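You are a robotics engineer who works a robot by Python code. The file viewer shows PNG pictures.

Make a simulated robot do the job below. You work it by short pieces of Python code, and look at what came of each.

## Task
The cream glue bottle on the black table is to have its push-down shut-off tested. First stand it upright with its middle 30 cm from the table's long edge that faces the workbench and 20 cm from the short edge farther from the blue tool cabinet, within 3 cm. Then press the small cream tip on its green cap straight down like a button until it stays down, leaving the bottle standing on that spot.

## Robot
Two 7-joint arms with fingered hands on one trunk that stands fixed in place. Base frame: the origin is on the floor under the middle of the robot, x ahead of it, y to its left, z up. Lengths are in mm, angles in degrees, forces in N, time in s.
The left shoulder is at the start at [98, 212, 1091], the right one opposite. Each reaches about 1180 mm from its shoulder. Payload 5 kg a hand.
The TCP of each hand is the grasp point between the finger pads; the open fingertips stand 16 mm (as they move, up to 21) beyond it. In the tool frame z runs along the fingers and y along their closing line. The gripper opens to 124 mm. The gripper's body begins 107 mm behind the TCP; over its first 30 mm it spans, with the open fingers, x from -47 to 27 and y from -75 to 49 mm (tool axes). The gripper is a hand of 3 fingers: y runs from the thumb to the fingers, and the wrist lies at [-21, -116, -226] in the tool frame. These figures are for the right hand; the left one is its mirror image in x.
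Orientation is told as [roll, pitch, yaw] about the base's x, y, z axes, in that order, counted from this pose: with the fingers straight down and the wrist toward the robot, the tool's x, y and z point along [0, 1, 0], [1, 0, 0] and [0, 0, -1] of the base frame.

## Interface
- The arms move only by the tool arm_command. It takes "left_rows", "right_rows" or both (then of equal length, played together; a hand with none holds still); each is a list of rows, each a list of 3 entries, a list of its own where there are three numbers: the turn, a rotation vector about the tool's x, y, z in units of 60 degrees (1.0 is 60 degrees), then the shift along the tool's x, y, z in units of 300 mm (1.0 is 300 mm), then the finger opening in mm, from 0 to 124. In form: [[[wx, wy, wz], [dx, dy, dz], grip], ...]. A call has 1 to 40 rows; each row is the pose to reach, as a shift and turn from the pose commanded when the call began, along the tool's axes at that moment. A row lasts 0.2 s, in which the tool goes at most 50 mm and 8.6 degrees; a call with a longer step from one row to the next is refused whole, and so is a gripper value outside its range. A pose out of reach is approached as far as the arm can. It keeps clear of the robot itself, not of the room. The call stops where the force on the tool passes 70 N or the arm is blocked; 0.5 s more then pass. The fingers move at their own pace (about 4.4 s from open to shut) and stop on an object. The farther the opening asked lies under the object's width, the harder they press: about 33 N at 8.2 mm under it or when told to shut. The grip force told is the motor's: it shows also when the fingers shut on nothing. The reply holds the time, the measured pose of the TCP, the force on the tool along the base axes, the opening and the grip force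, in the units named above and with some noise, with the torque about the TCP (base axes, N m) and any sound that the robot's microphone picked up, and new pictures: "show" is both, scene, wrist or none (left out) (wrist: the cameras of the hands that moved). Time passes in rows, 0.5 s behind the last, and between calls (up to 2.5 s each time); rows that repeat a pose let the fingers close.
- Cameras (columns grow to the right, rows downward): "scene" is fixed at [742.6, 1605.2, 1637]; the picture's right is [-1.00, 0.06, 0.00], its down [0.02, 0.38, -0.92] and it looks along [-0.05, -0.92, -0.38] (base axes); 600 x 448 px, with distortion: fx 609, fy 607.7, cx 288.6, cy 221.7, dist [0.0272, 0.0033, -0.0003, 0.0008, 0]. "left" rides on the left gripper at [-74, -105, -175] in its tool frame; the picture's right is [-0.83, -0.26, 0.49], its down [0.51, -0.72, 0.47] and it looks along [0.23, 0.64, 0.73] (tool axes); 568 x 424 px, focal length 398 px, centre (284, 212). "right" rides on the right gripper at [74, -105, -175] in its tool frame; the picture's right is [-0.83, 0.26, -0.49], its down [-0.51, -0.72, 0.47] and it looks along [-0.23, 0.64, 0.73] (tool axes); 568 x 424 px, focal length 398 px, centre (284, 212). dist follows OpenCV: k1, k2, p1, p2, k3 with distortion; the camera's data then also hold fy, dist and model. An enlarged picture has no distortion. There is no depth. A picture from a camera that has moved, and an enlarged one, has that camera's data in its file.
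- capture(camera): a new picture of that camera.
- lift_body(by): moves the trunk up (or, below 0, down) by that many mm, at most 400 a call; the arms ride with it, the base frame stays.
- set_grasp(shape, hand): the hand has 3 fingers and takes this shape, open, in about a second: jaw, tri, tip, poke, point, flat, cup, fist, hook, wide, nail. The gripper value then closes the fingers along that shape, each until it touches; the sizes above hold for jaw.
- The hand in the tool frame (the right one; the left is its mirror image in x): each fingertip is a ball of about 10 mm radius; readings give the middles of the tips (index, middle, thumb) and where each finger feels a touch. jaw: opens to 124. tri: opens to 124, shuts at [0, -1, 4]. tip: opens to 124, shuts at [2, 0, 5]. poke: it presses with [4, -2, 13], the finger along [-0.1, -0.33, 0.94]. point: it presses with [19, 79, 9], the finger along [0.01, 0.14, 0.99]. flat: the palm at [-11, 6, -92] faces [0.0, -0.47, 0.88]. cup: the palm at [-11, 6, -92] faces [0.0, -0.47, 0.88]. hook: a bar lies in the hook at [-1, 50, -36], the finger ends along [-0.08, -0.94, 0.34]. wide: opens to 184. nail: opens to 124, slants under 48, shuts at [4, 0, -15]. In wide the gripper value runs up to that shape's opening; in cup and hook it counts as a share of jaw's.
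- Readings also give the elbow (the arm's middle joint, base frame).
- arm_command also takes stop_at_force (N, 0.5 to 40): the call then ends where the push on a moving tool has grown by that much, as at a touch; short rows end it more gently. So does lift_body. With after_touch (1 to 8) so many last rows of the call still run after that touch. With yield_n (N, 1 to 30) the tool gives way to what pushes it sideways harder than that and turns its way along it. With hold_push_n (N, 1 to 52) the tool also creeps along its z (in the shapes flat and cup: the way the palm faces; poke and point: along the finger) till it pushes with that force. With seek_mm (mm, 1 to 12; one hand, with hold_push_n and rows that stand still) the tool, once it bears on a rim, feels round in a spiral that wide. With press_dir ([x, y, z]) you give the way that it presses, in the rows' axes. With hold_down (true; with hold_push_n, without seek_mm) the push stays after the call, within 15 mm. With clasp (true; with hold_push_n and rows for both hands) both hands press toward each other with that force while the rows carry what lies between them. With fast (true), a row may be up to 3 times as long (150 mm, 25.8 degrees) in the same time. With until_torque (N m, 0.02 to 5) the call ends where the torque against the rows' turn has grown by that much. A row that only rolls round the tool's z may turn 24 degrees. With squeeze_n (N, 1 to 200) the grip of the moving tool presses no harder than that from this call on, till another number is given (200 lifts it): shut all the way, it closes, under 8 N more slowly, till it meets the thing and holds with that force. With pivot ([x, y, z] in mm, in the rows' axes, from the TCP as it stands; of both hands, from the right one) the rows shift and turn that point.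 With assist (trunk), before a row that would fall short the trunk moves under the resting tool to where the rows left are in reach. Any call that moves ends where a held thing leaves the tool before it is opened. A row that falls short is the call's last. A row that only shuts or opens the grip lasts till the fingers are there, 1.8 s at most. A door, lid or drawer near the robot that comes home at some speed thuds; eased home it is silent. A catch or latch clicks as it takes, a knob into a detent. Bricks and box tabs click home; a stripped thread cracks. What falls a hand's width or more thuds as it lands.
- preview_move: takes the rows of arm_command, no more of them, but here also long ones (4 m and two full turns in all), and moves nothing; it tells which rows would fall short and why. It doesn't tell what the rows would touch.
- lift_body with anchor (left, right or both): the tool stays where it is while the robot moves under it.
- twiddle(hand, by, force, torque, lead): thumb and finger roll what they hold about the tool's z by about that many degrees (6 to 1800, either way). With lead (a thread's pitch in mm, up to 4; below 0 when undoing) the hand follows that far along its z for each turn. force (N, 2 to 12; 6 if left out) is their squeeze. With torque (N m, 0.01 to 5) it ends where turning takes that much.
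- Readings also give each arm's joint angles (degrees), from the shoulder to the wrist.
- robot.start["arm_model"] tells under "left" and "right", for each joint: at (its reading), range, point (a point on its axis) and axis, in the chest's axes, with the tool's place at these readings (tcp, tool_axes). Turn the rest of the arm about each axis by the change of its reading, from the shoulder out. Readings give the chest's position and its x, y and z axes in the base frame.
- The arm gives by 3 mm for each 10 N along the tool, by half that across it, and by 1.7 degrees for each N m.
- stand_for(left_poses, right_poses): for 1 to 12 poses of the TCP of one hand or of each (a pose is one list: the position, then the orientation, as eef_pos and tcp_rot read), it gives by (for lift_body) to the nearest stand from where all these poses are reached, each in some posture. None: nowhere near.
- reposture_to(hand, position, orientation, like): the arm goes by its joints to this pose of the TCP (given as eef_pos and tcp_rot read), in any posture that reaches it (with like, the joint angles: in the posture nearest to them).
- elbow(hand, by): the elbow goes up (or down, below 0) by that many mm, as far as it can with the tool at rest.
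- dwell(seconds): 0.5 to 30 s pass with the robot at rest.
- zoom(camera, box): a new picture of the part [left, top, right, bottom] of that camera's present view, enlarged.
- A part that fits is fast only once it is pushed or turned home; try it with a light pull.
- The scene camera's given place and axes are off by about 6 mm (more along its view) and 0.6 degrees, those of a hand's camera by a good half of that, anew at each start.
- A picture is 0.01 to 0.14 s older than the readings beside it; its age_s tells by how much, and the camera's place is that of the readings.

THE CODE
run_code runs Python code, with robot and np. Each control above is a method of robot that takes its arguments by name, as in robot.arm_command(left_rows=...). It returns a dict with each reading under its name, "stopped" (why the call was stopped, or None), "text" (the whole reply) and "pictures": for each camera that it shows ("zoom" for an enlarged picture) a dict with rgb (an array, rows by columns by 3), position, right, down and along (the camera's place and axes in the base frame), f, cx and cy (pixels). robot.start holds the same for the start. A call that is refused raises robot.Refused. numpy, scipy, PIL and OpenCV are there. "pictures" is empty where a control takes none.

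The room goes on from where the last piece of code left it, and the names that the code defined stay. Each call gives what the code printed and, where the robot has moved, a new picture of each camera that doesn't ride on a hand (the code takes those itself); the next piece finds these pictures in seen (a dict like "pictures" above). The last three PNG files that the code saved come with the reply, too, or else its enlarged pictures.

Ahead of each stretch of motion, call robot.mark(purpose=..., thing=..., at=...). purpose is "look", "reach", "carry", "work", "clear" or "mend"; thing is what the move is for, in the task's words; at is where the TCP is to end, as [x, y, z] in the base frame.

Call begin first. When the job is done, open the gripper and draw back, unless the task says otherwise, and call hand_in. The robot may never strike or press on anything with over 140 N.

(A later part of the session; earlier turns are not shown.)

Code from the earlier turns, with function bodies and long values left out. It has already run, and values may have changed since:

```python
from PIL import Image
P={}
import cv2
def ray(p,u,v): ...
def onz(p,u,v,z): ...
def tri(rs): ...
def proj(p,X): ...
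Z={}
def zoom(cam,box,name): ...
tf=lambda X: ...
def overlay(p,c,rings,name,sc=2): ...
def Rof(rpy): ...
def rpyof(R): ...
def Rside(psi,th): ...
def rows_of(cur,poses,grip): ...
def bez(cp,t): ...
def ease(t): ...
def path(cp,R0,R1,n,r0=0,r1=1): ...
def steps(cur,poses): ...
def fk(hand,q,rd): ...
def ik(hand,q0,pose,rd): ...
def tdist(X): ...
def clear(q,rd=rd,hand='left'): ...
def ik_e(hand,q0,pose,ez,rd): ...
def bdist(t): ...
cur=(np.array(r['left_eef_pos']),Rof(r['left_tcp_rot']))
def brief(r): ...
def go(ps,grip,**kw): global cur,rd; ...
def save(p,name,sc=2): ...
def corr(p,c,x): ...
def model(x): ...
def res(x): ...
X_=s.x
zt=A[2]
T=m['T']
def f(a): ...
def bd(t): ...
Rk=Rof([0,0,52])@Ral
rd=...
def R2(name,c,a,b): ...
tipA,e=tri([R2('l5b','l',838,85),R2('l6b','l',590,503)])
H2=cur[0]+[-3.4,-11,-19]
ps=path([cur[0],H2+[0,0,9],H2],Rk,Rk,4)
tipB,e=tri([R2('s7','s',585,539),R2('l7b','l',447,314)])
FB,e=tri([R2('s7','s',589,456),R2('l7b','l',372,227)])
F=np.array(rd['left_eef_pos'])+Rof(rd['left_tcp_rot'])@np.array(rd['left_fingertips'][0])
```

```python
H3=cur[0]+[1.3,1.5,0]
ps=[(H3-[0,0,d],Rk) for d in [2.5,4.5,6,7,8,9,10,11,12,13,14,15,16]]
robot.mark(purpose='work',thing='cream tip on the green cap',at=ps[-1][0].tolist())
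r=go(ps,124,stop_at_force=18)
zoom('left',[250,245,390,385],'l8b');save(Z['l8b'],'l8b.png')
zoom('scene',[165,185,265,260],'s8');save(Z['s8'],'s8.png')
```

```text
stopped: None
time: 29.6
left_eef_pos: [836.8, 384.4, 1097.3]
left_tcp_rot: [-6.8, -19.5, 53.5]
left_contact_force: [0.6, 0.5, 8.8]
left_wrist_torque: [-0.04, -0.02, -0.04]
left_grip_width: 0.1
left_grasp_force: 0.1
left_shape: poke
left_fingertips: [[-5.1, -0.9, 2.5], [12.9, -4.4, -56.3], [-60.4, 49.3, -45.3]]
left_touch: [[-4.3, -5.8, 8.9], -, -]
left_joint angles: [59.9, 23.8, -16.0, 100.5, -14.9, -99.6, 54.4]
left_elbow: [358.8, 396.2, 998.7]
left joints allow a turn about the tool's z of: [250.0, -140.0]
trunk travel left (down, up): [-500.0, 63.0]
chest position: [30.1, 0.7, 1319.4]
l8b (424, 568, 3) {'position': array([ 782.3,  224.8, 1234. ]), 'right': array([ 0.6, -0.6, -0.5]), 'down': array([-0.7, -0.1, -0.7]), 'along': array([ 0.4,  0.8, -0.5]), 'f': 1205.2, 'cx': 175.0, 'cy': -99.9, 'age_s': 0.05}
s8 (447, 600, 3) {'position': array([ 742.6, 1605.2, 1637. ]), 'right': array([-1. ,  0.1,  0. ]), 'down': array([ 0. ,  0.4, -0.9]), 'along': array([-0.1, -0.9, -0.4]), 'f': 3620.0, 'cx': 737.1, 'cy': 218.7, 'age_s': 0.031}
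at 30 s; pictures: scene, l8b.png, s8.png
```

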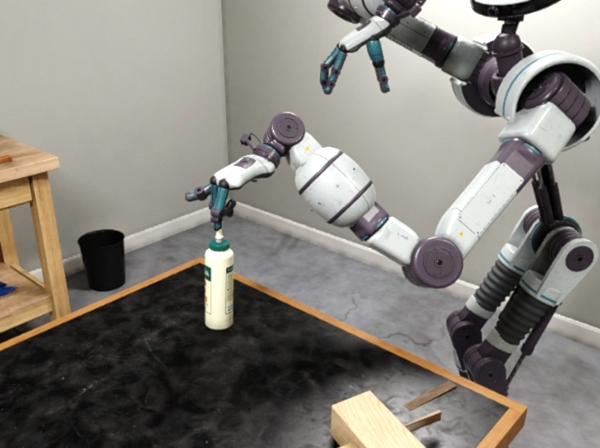

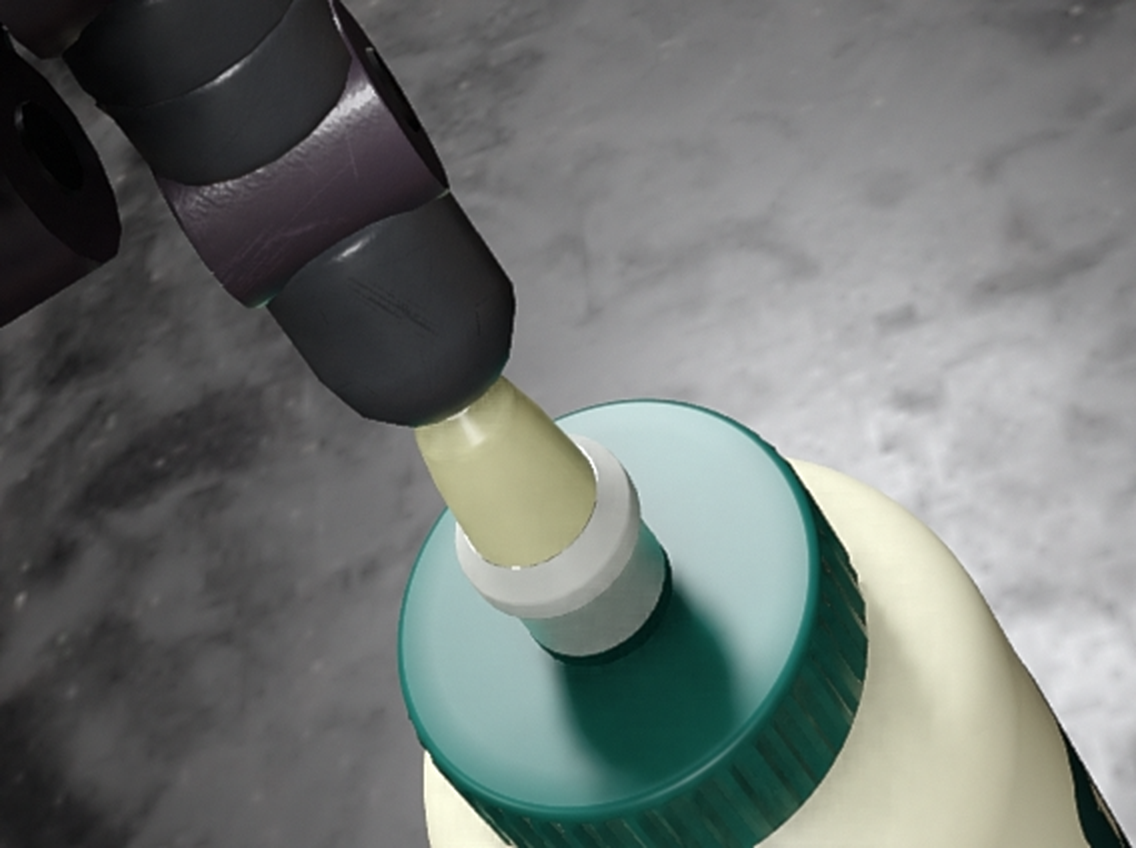

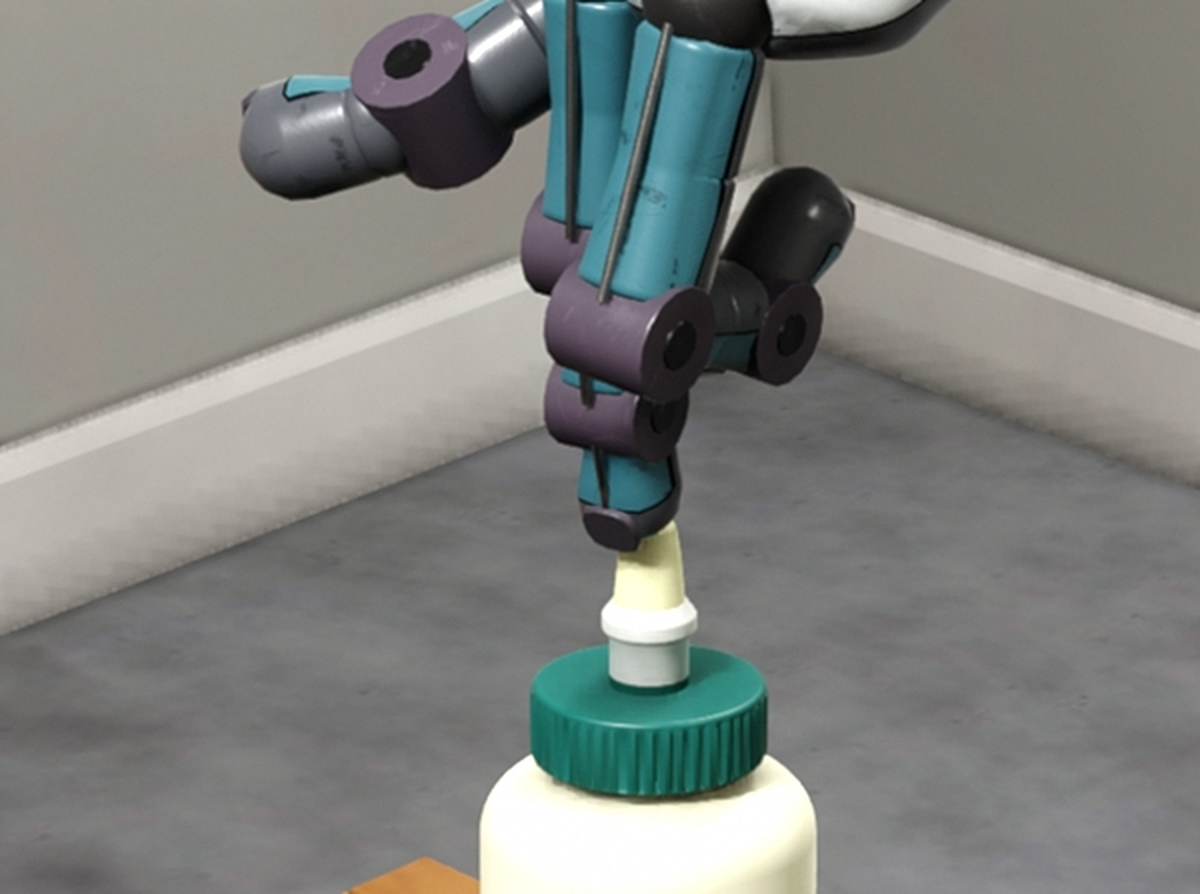

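```python
c7,e=tri([R2('s7','s',595,726),R2('l7b','l',612,546)]);print('cap before',c7,e)
c8,e=tri([R2('s8','s',649,690),R2('l8b','l',609,604)]);print('cap now',c8,e,c8-c7)
pl=np.array(rd['left_eef_pos']);Rl=Rof(rd['left_tcp_rot']);F8=pl+Rl@np.array(rd['left_fingertips'][0]);print('ball',F8,F8-F,'touch',pl+Rl@np.array([-4.3,-5.8,8.9]))
print(robot.preview_move(left_rows=rows_of(cur,[cur],124))['text'],cur[0])
zoom('scene',[160,200,320,350],'s8w')
overlay(corr(Z['s8w'],'s',X_),T,[(31.5,zt),(22,zt+203)],'s8w.png')
P['r8']=robot.capture(camera='right')['pictures']['right'];save(P['r8'],'r8.png')
P['l8']=robot.capture(camera='left')['pictures']['left'];save(P['l8'],'l8.png')
```

```text
cap before [ 845.9  391.3 1052.2] [np.float64(0.9316702033561425), np.float64(0.9316702033561112)]
cap now [ 836.8  378.7 1053.5] [np.float64(1.1171030560786108), np.float64(1.1171030560785462)] [ -9.1 -12.6   1.2]
ball [ 841.   381.  1095.2] [ -6.1  -9.  -10.5] touch [ 839.5  379.1 1087.5]
every row is in reach
left fingertips at the last pose, as now bent (base frame): [[840.0, 379.0, 1091.0], [808.0, 377.0, 1143.0], [898.0, 374.0, 1158.0]] [ 836.7  384.1 1093. ]
s8w (447, 600, 3) {'position': array([ 742.6, 1605.2, 1637. ]), 'right': array([-1. ,  0.1,  0. ]), 'down': array([ 0. ,  0.4, -0.9]), 'along': array([-0.1, -0.9, -0.4]), 'f': 1812.0, 'cx': 444.4, 'cy': 64.6, 'age_s': 0.031}
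at 30 s; pictures: scene, s8w.png, r8.png, l8.png
```

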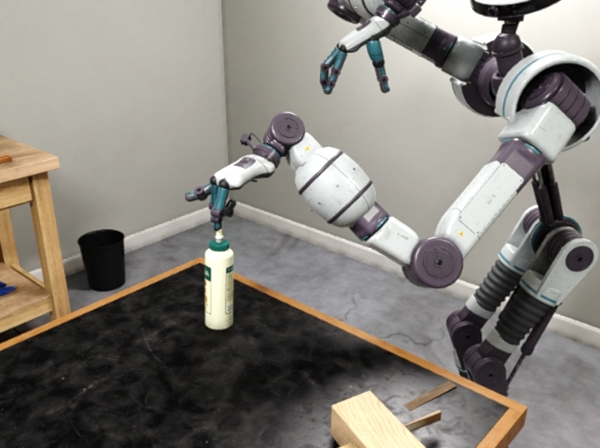

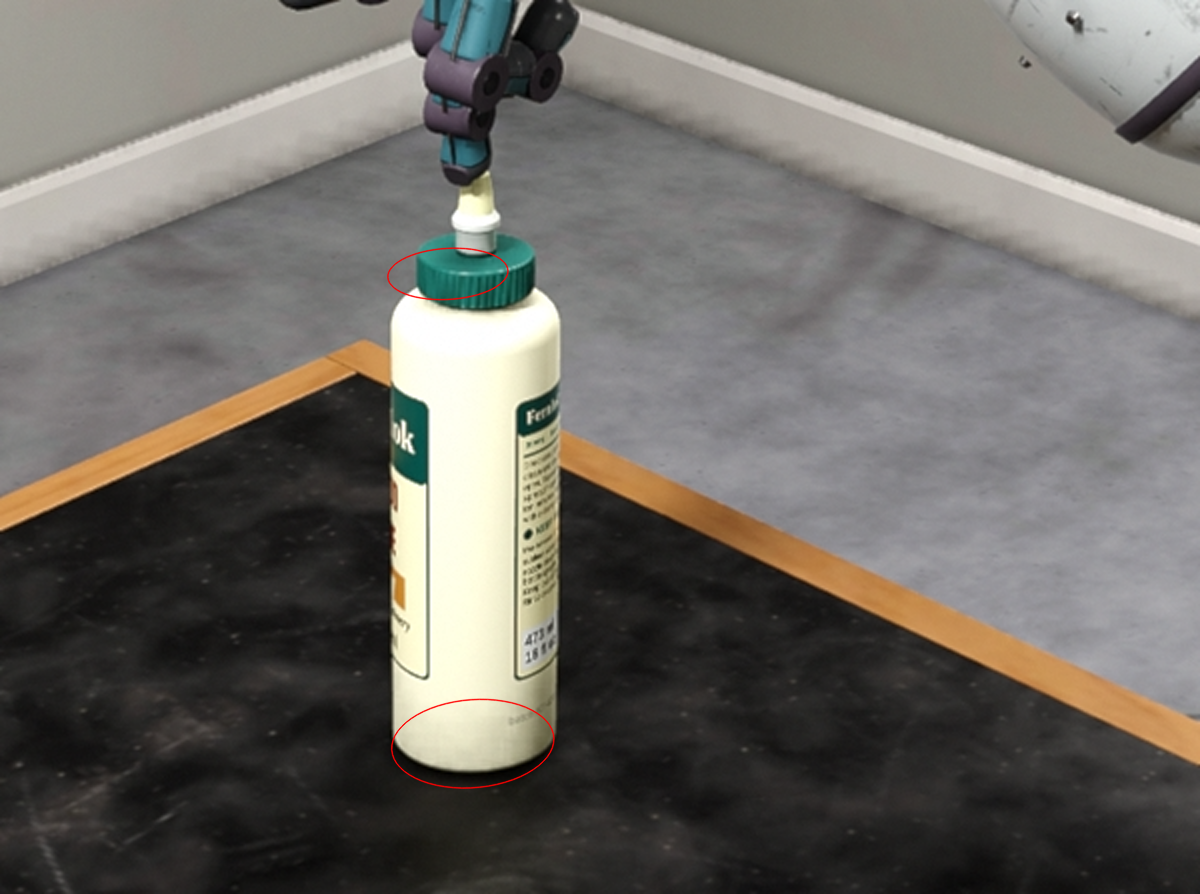

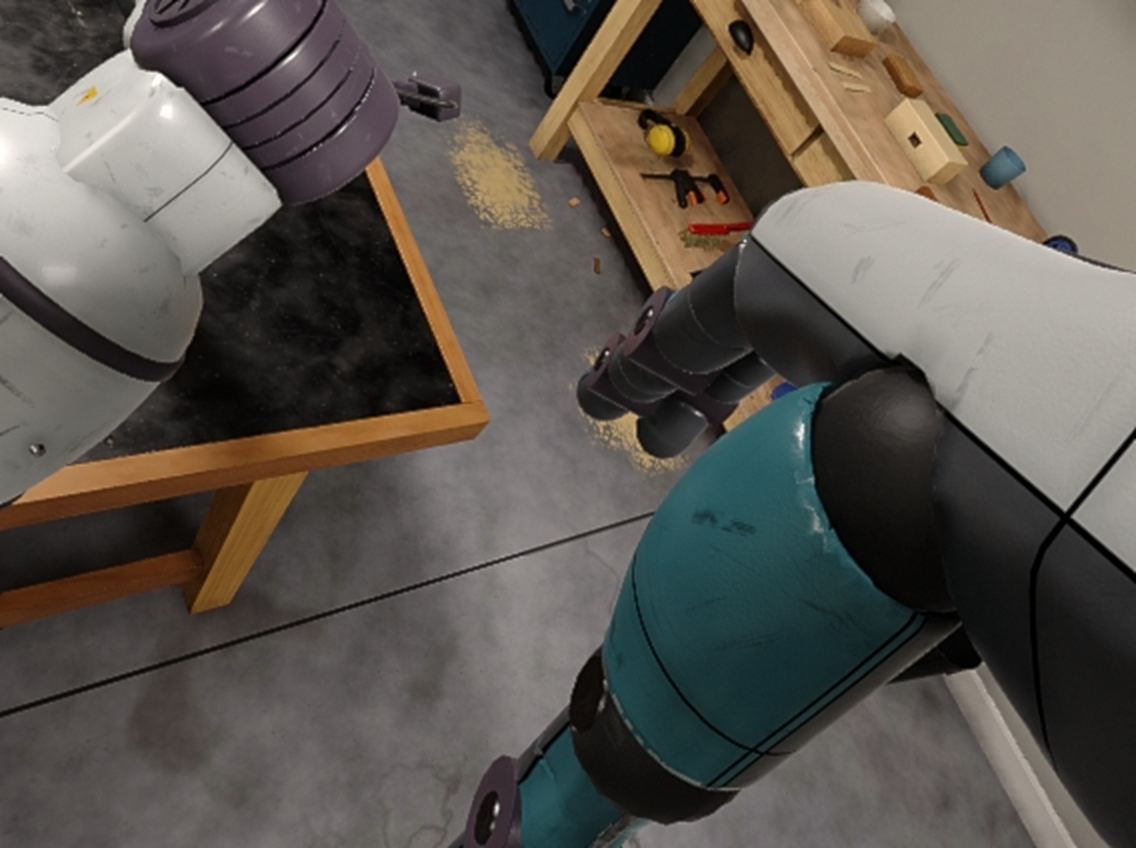

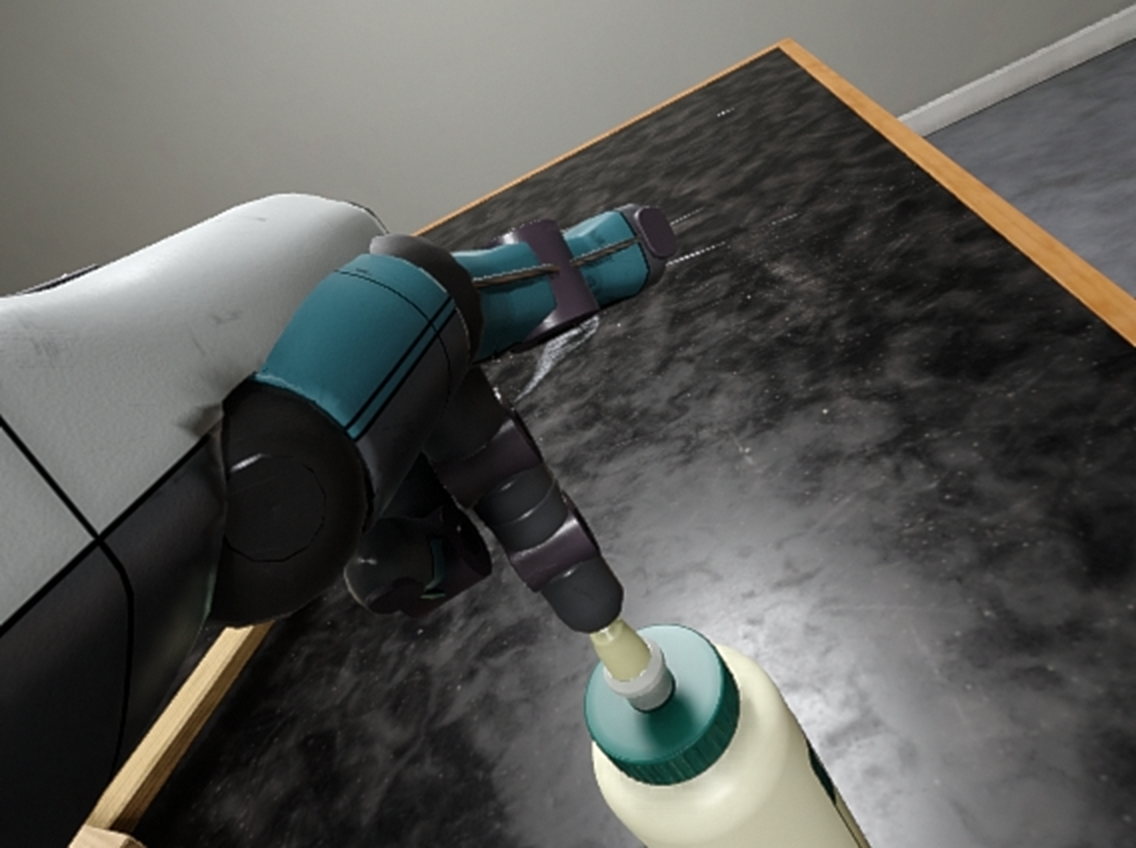

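```python
H4=cur[0]+[10.2,14.0,0]
robot.mark(purpose='mend',thing='cream glue bottle',at=H4.tolist())
r=go(path([cur[0],H4],Rk,Rk,8),124,stop_at_force=12)
zoom('left',[250,245,390,385],'l9b');save(Z['l9b'],'l9b.png')
zoom('scene',[165,185,265,260],'s9');save(Z['s9'],'s9.png')
```

```text
stopped: None
time: 31.9
left_eef_pos: [845.4, 397.0, 1096.1]
left_tcp_rot: [-6.7, -19.5, 53.3]
left_contact_force: [-1.3, -0.2, 5.7]
left_wrist_torque: [0.01, 0.02, -0.01]
left_grip_width: 0.1
left_grasp_force: 0.1
left_shape: poke
left_fingertips: [[-5.6, 0.0, 3.6], [12.9, -4.4, -56.3], [-60.4, 49.3, -45.3]]
left_touch: [[-4.1, -4.1, 10.0], -, -]
left_joint angles: [60.5, 24.1, -15.4, 98.5, -14.4, -97.9, 53.9]
left_elbow: [364.1, 397.9, 1004.0]
left joints allow a turn about the tool's z of: [250.0, -140.0]
trunk travel left (down, up): [-500.0, 63.0]
chest position: [30.1, 0.8, 1319.3]
l9b (424, 568, 3) {'position': array([ 791.2,  237.7, 1233.9]), 'right': array([ 0.6, -0.6, -0.5]), 'down': array([-0.7, -0.1, -0.7]), 'along': array([ 0.4,  0.8, -0.5]), 'f': 1205.2, 'cx': 175.0, 'cy': -99.9, 'age_s': 0.022}
s9 (447, 600, 3) {'position': array([ 742.6, 1605.2, 1637. ]), 'right': array([-1. ,  0.1,  0. ]), 'down': array([ 0. ,  0.4, -0.9]), 'along': array([-0.1, -0.9, -0.4]), 'f': 3620.0, 'cx': 737.1, 'cy': 218.7, 'age_s': 0.037}
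at 32 s; pictures: scene, l9b.png, s9.png
```

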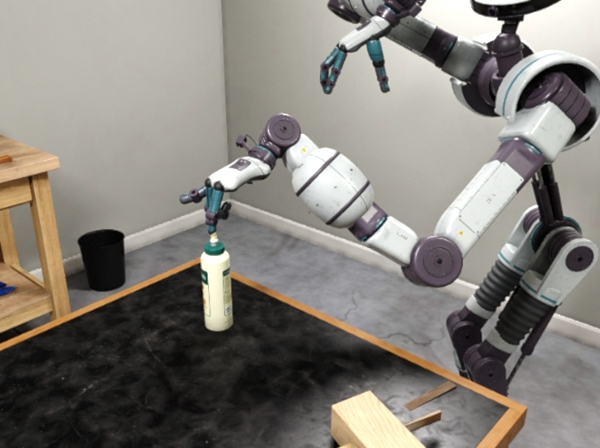

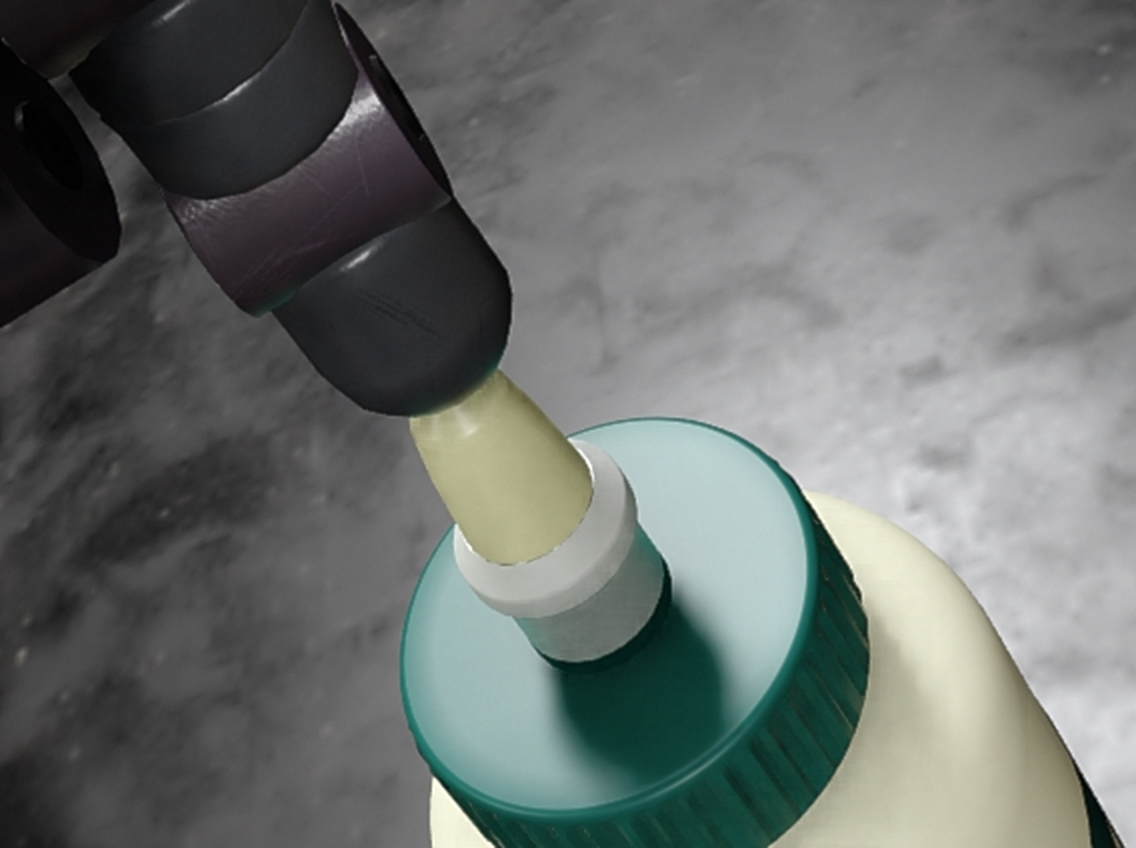

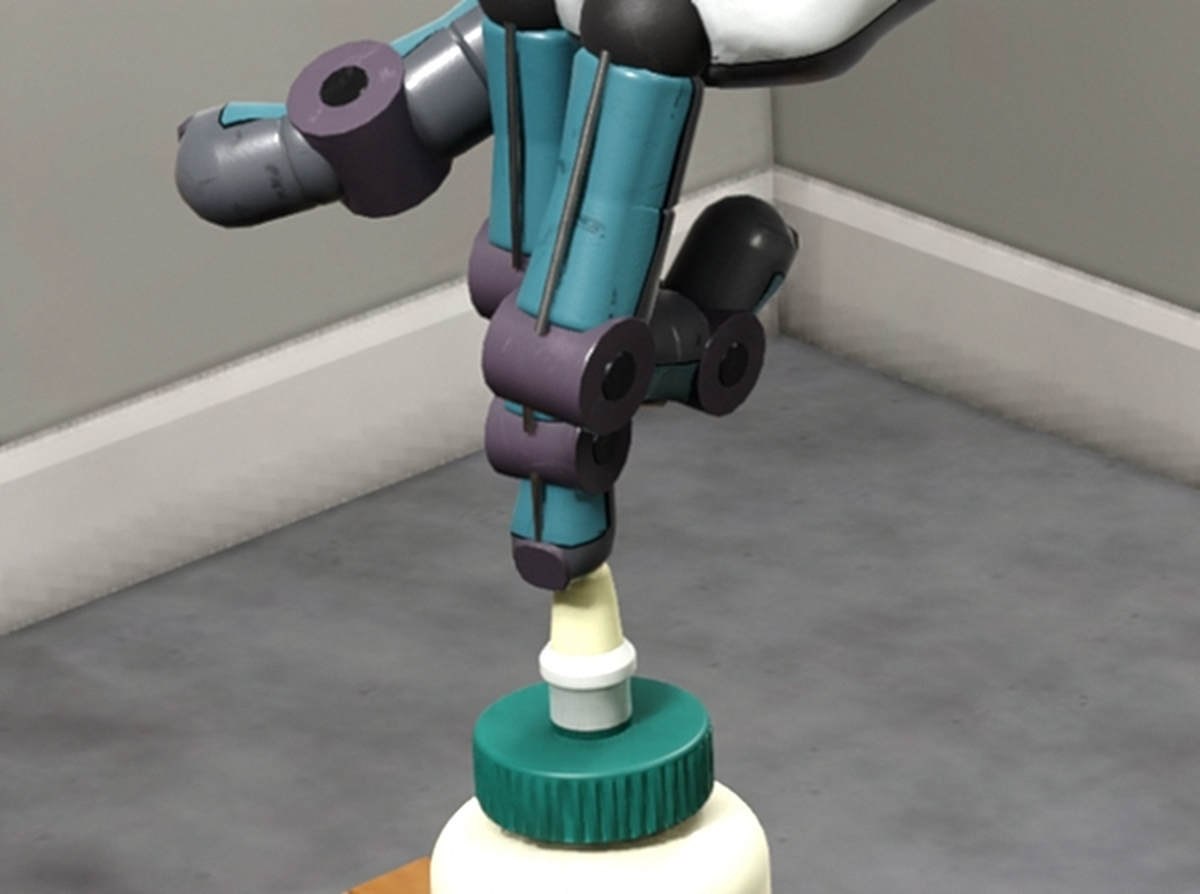

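```python
c9,e=tri([R2('s9','s',592,726),R2('l9b','l',609,617)]);print('cap now',c9,e)
FB,e=tri([R2('s9','s',564,530),R2('l9b','l',402,303)]);print('ball',FB,e,FB-c9)
pl=np.array(rd['left_eef_pos']);Rl=Rof(rd['left_tcp_rot']);F9=pl+Rl@np.array(rd['left_fingertips'][0]);print('ball kin',F9,F9-tipA,'touch',pl+Rl@np.array([-4.1,-4.1,10.0]))
im=np.hstack([cv2.resize(Z[n]['rgb'][255+dy:395+dy,255+dx:335+dx],None,fx=5,fy=5,interpolation=cv2.INTER_CUBIC) for n,dx,dy in[('s7',0,0),('s8',27,-18),('s9',-1,0)]]);Image.fromarray(im).save('cmp.png')
zoom('left',[290,310,360,370],'l9c');save(Z['l9c'],'l9c.png')
```

```text
cap now [ 845.7  391.5 1052.1] [np.float64(0.13924972753364884), np.float64(0.139249727533532)]
ball [ 848.6  395.8 1093.7] [np.float64(0.26335611846148055), np.float64(0.26335611846148094)] [ 2.9  4.3 41.6]
ball kin [ 850.8  394.2 1093.3] [3.2 3.  3.8] touch [ 849.2  393.3 1085.8]
l9c (424, 568, 3) {'position': array([ 791.2,  237.7, 1233.9]), 'right': array([ 0.6, -0.6, -0.5]), 'down': array([-0.7, -0.1, -0.7]), 'along': array([ 0.4,  0.8, -0.5]), 'f': 2812.0, 'cx': -5.7, 'cy': -692.5, 'age_s': 0.022}
at 32 s; pictures: cmp.png, l9c.png
```

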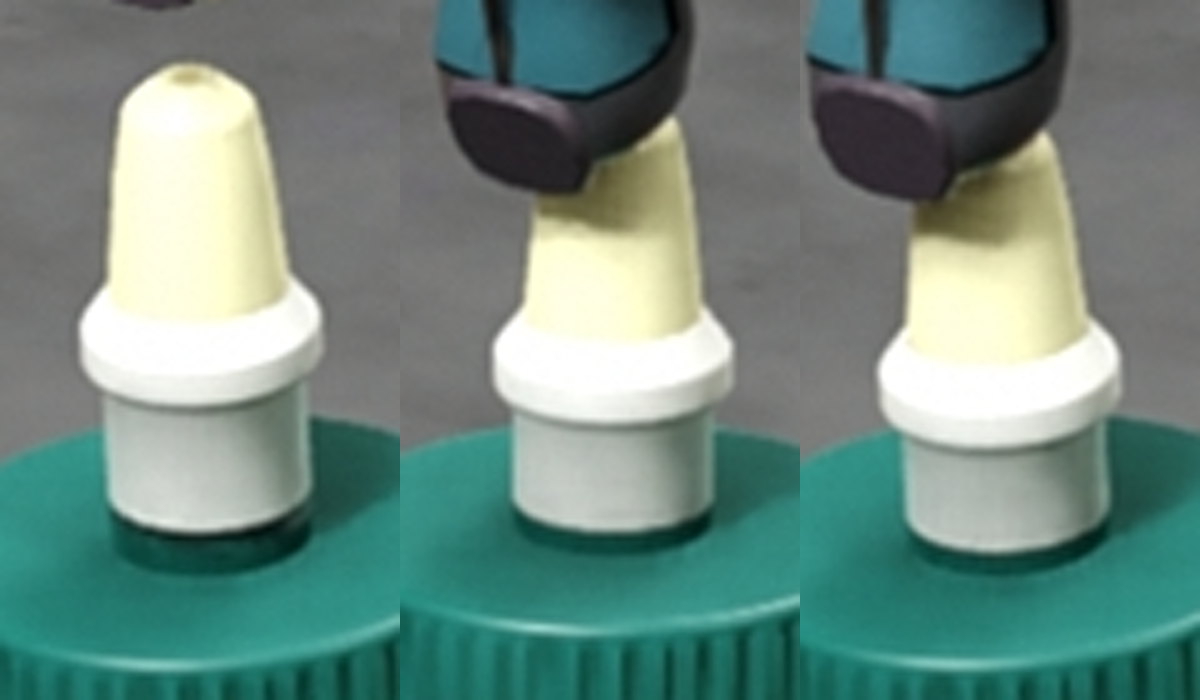

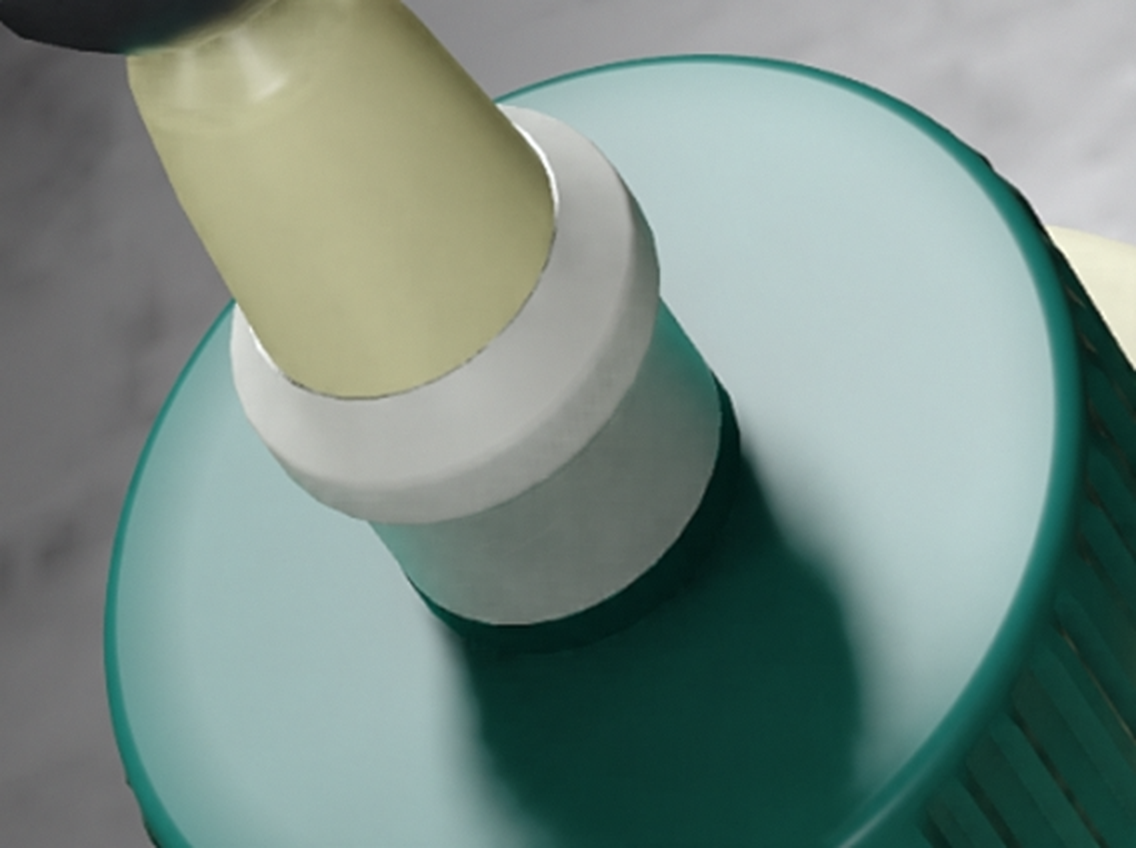

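```python
ps=[(cur[0]+np.array([0.5,0.9,-5])*k/5,Rk) for k in range(1,6)]
robot.mark(purpose='work',thing='cream tip on the green cap',at=ps[-1][0].tolist())
r=go(ps,124,stop_at_force=11)
zoom('left',[250,245,390,385],'l10b');save(Z['l10b'],'l10b.png')
zoom('scene',[165,185,265,260],'s10');save(Z['s10'],'s10.png')
im=np.hstack([cv2.resize(Z[n]['rgb'][255+dy:395+dy,255+dx:335+dx],None,fx=5,fy=5,interpolation=cv2.INTER_CUBIC) for n,dx,dy in[('s7',0,0),('s9',-1,0),('s10',0,0)]]);Image.fromarray(im).save('cmp.png')
```

```text
stopped: None
time: 33.4
left_eef_pos: [845.8, 397.5, 1096.5]
left_tcp_rot: [-6.6, -19.4, 53.3]
left_contact_force: [-1.6, -0.6, 13.9]
left_wrist_torque: [-0.03, -0.05, -0.04]
left_grip_width: 0.1
left_grasp_force: 0.1
left_shape: poke
left_fingertips: [[-4.5, -1.3, 3.2], [12.9, -4.4, -56.3], [-60.9, 48.2, -45.9]]
left_touch: [[-3.5, -4.2, 9.1], -, -]
left_joint angles: [60.5, 24.1, -15.3, 98.3, -14.4, -97.7, 53.9]
left_elbow: [364.1, 397.9, 1004.0]
left joints allow a turn about the tool's z of: [250.0, -140.0]
trunk travel left (down, up): [-500.0, 63.0]
chest position: [28.0, -1.4, 1319.0]
l10b (424, 568, 3) {'position': array([ 792.4,  237. , 1232.9]), 'right': array([ 0.6, -0.6, -0.5]), 'down': array([-0.7, -0.1, -0.7]), 'along': array([ 0.4,  0.8, -0.5]), 'f': 1205.2, 'cx': 175.0, 'cy': -99.9, 'age_s': 0.026}
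s10 (447, 600, 3) {'position': array([ 742.6, 1605.2, 1637. ]), 'right': array([-1. ,  0.1,  0. ]), 'down': array([ 0. ,  0.4, -0.9]), 'along': array([-0.1, -0.9, -0.4]), 'f': 3620.0, 'cx': 737.1, 'cy': 218.7, 'age_s': 0.041}
at 33 s; pictures: scene, l10b.png, s10.png, cmp.png
```

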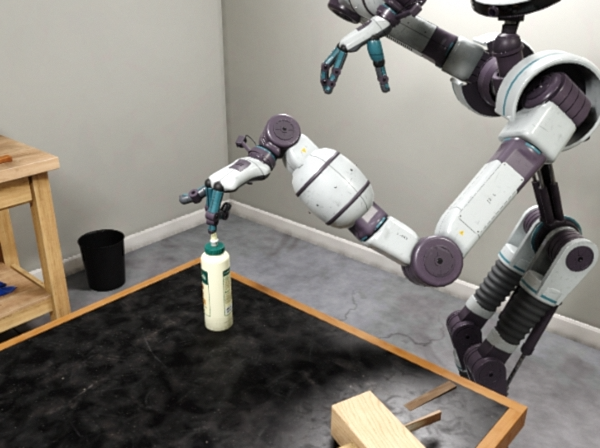

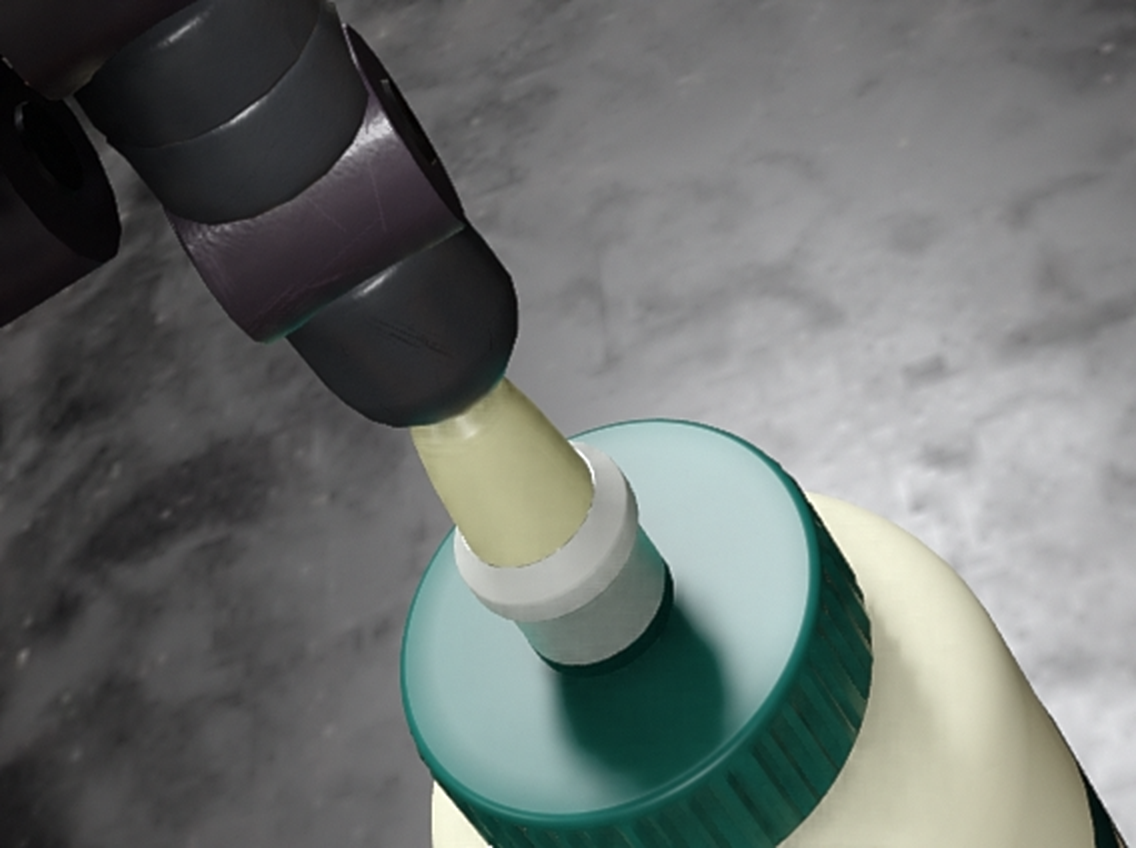

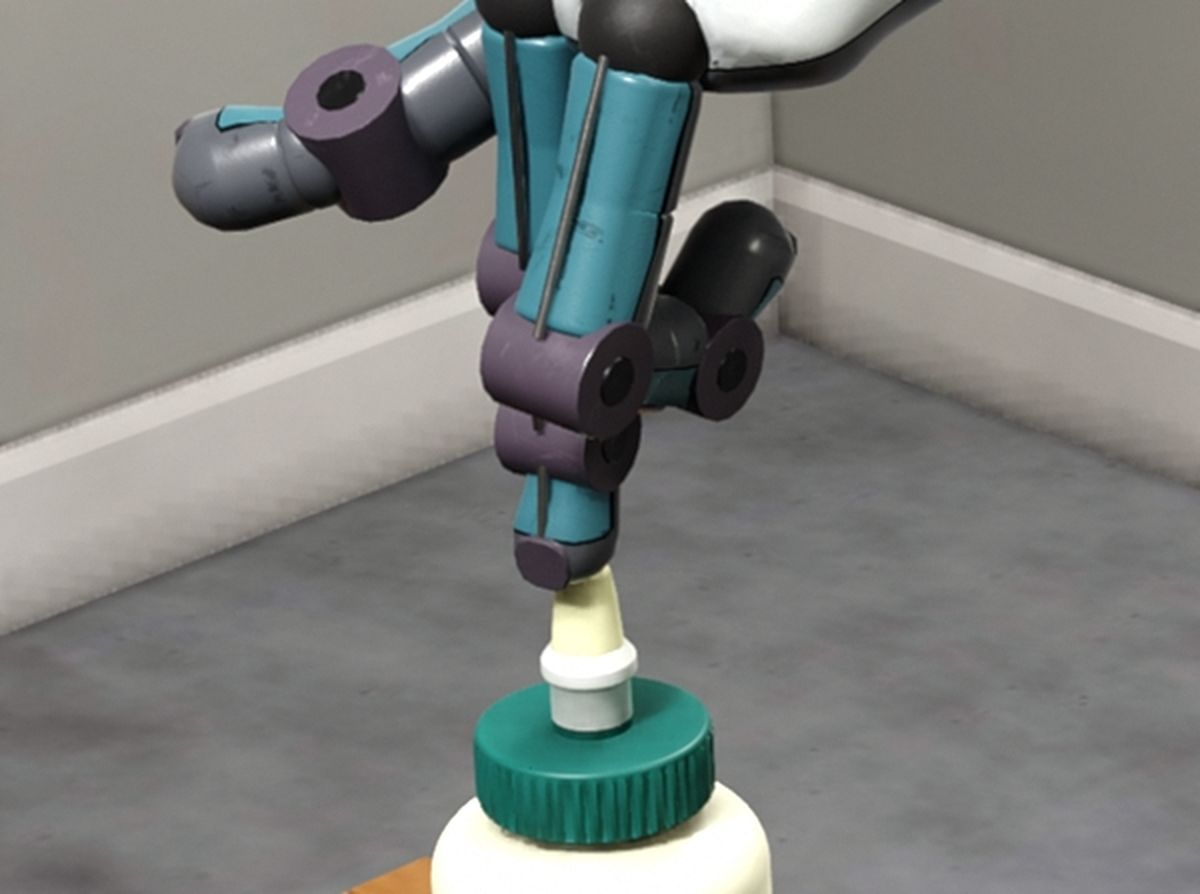

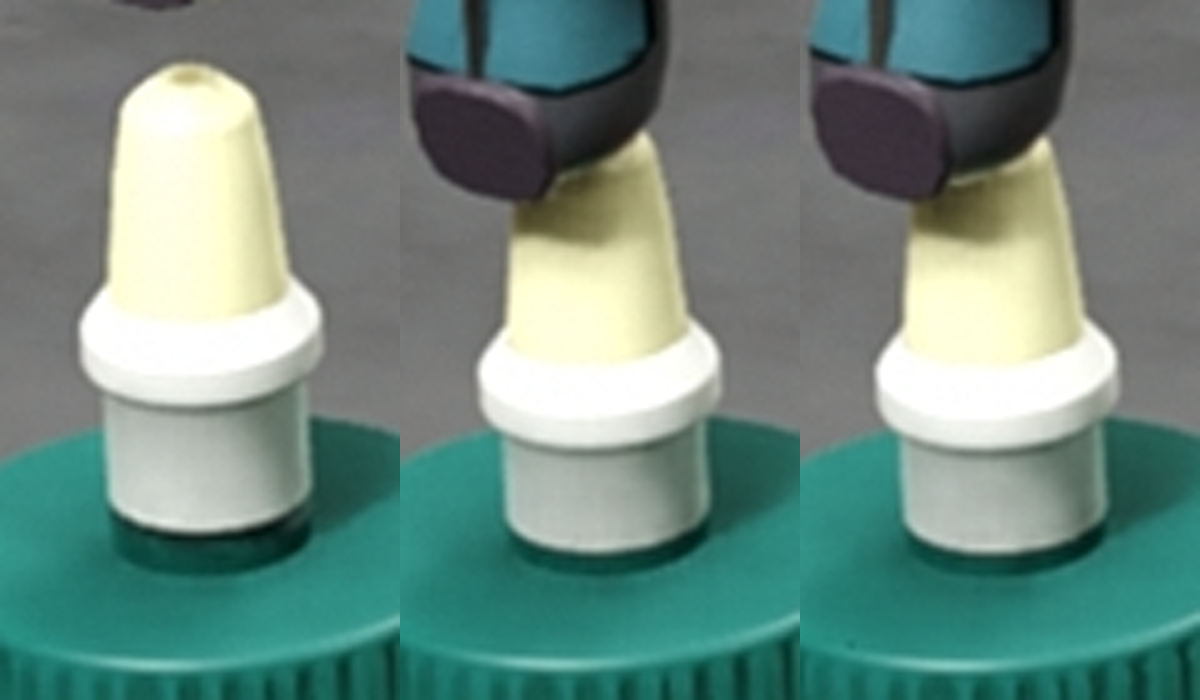

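```python
b=cur[0]
ps=[(b+np.array(d),Rk) for d in [(-.3,-.5,2),(-.7,-1,4.5),(-1.1,-1.5,7),(-1.5,-2,9.5),(-1.7,-2.2,13),(-1.7,-2.2,20),(-2,-3,34),(-4,-5,54),(-7,-7,75),(-10,-9,92),(-11,-10,100)]]
robot.mark(purpose='clear',thing='cream tip on the green cap',at=ps[-1][0].tolist())
r=go(ps,124)
zoom('scene',[165,185,265,260],'s11')
im=np.hstack([cv2.resize(Z[n]['rgb'][255+dy:395+dy,255+dx:335+dx],None,fx=5,fy=5,interpolation=cv2.INTER_CUBIC) for n,dx,dy in[('s7',0,0),('s10',0,0),('s11',0,0)]]);Image.fromarray(im).save('cmp.png')
zoom('scene',[160,200,320,350],'s11w')
overlay(corr(Z['s11w'],'s',X_),T,[(31.5,zt),(22,zt+203)],'s11w.png')
```

```text
stopped: None
time: 36.1
left_eef_pos: [836.3, 388.0, 1187.9]
left_tcp_rot: [-6.3, -19.1, 53.1]
left_contact_force: [-0.1, 0.2, 0.4]
left_wrist_torque: [-0.01, 0.01, 0.03]
left_grip_width: 0.1
left_grasp_force: 0.1
left_shape: poke
left_fingertips: [[-2.7, 8.5, 6.3], [12.9, -4.4, -56.3], [-60.3, 49.5, -45.5]]
left_joint angles: [68.0, 23.7, -15.4, 100.3, -13.4, -105.8, 48.8]
left_elbow: [402.8, 394.3, 1047.6]
left joints allow a turn about the tool's z of: [250.0, -100.0]
trunk travel left (down, up): [-500.0, 63.0]
chest position: [31.3, -0.5, 1319.4]
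s11 (447, 600, 3) {'position': array([ 742.6, 1605.2, 1637. ]), 'right': array([-1. ,  0.1,  0. ]), 'down': array([ 0. ,  0.4, -0.9]), 'along': array([-0.1, -0.9, -0.4]), 'f': 3620.0, 'cx': 737.1, 'cy': 218.7, 'age_s': 0.048}
s11w (447, 600, 3) {'position': array([ 742.6, 1605.2, 1637. ]), 'right': array([-1. ,  0.1,  0. ]), 'down': array([ 0. ,  0.4, -0.9]), 'along': array([-0.1, -0.9, -0.4]), 'f': 1812.0, 'cx': 444.4, 'cy': 64.6, 'age_s': 0.048}
at 36 s; pictures: scene, s11.png, cmp.png, s11w.png
```

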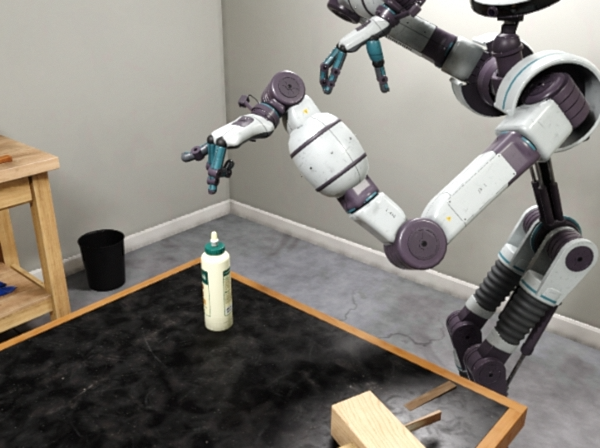

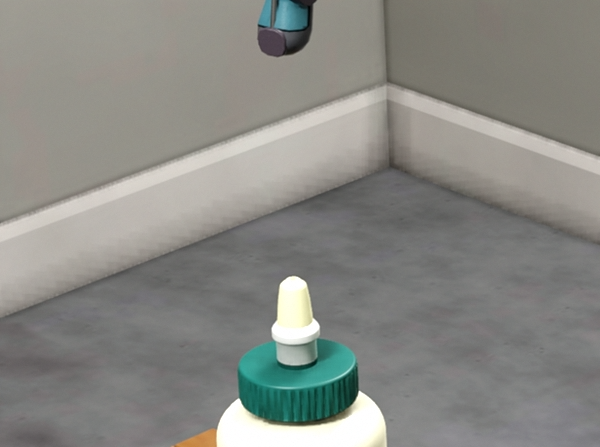

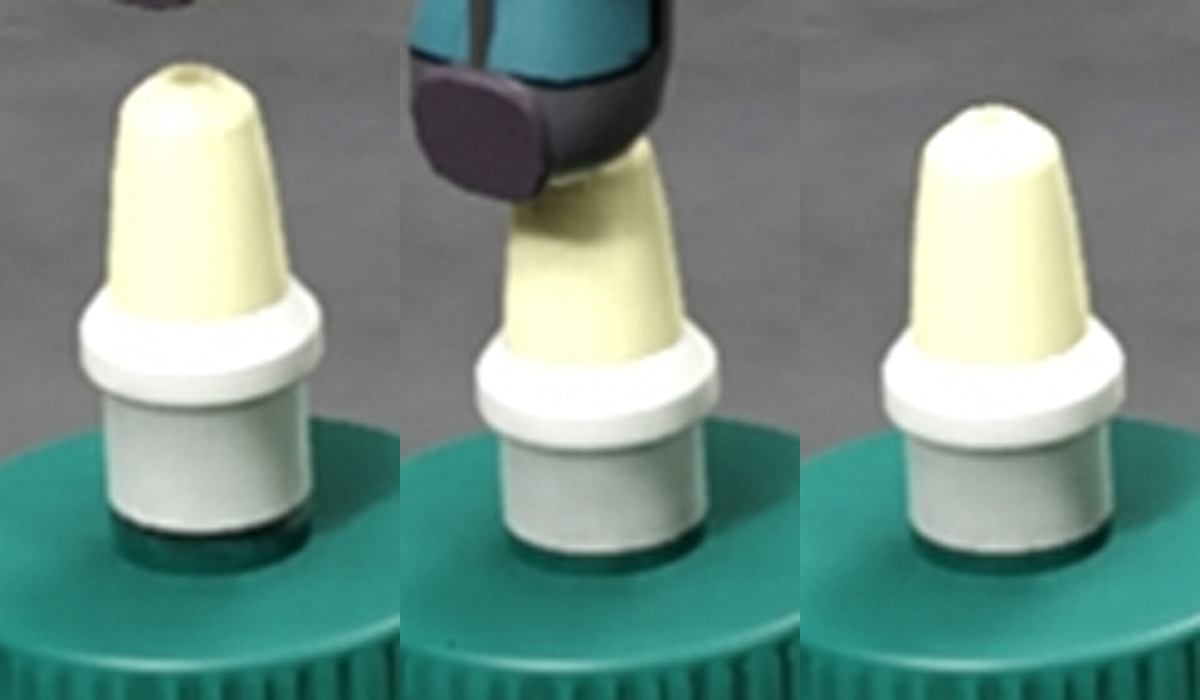

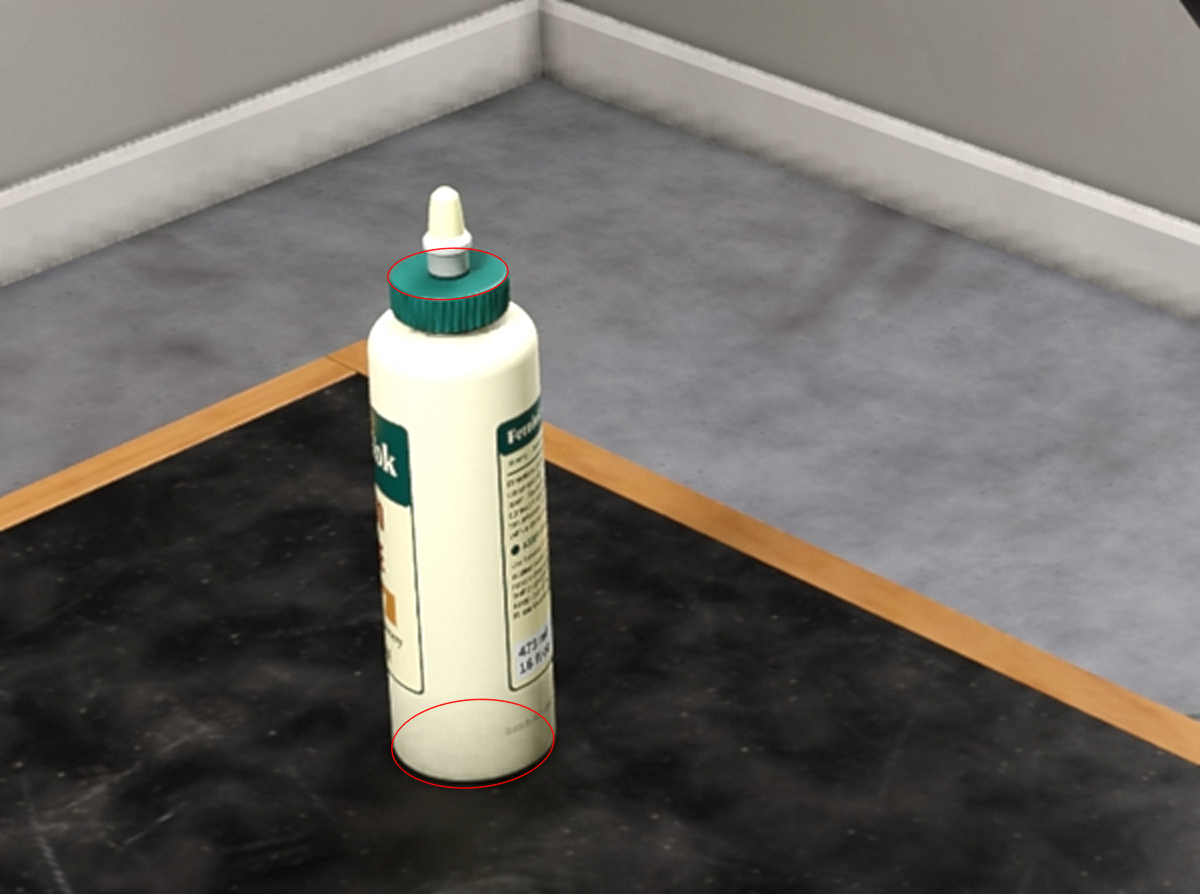

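```python
E=np.array([775,430,1240.])
robot.mark(purpose='clear',thing='cream glue bottle',at=E.tolist())
r=robot.set_grasp(shape='jaw',hand='left')
ps=path([cur[0],E],Rk,Rk,6);print(robot.preview_move(left_rows=rows_of(cur,ps,124))['text'])
r=go(ps,124)
zoom('scene',[165,185,265,260],'s12')
im=np.hstack([cv2.resize(Z[n]['rgb'][255:395,255:335],None,fx=5,fy=5,interpolation=cv2.INTER_CUBIC) for n in['s7','s10','s12']]);Image.fromarray(im).save('cmp.png')
zoom('scene',[310,360,470,448],'sk2')
Image.fromarray(np.hstack([Z['sk']['rgb'],Z['sk2']['rgb']])).save('sk2.png')
print(tf(onz(corr(Z['s12'],'s',X_),297,363,1052.5)))
```

```text
every row is in reach
left fingertips at the last pose, as now bent (base frame): [[819.0, 480.0, 1259.0], [802.0, 492.0, 1255.0], [835.0, 422.0, 1304.0]]
stopped: None
time: 38.9
left_eef_pos: [774.6, 431.4, 1240.8]
left_tcp_rot: [-6.3, -19.1, 53.2]
left_contact_force: [0.4, 0.9, -0.2]
left_wrist_torque: [0.02, 0.04, 0.0]
left_grip_width: 53.8
left_grasp_force: 0.0
left_shape: jaw
left_fingertips: [[-8.2, 71.9, 2.3], [14.7, 71.2, 4.4], [-57.0, 48.0, -43.2]]
left_joint angles: [68.0, 28.5, -10.8, 108.5, -9.3, -112.2, 44.0]
left_elbow: [389.1, 435.1, 1060.0]
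left joints allow a turn about the tool's z of: [250.0, -100.0]
trunk travel left (down, up): [-500.0, 63.0]
chest position: [31.4, -0.4, 1319.2]
s12 (447, 600, 3) {'position': array([ 742.6, 1605.2, 1637. ]), 'right': array([-1. ,  0.1,  0. ]), 'down': array([ 0. ,  0.4, -0.9]), 'along': array([-0.1, -0.9, -0.4]), 'f': 3620.0, 'cx': 737.1, 'cy': 218.7, 'age_s': 0.033}
sk2 (447, 600, 3) {'position': array([ 742.6, 1605.2, 1637. ]), 'right': array([-1. ,  0.1,  0. ]), 'down': array([ 0. ,  0.4, -0.9]), 'along': array([-0.1, -0.9, -0.4]), 'f': 2293.6, 'cx': -80.1, 'cy': -421.5, 'age_s': 0.031}
[200.1 300.7]
at 40 s; pictures: scene, s12.png, cmp.png, sk2.png
```

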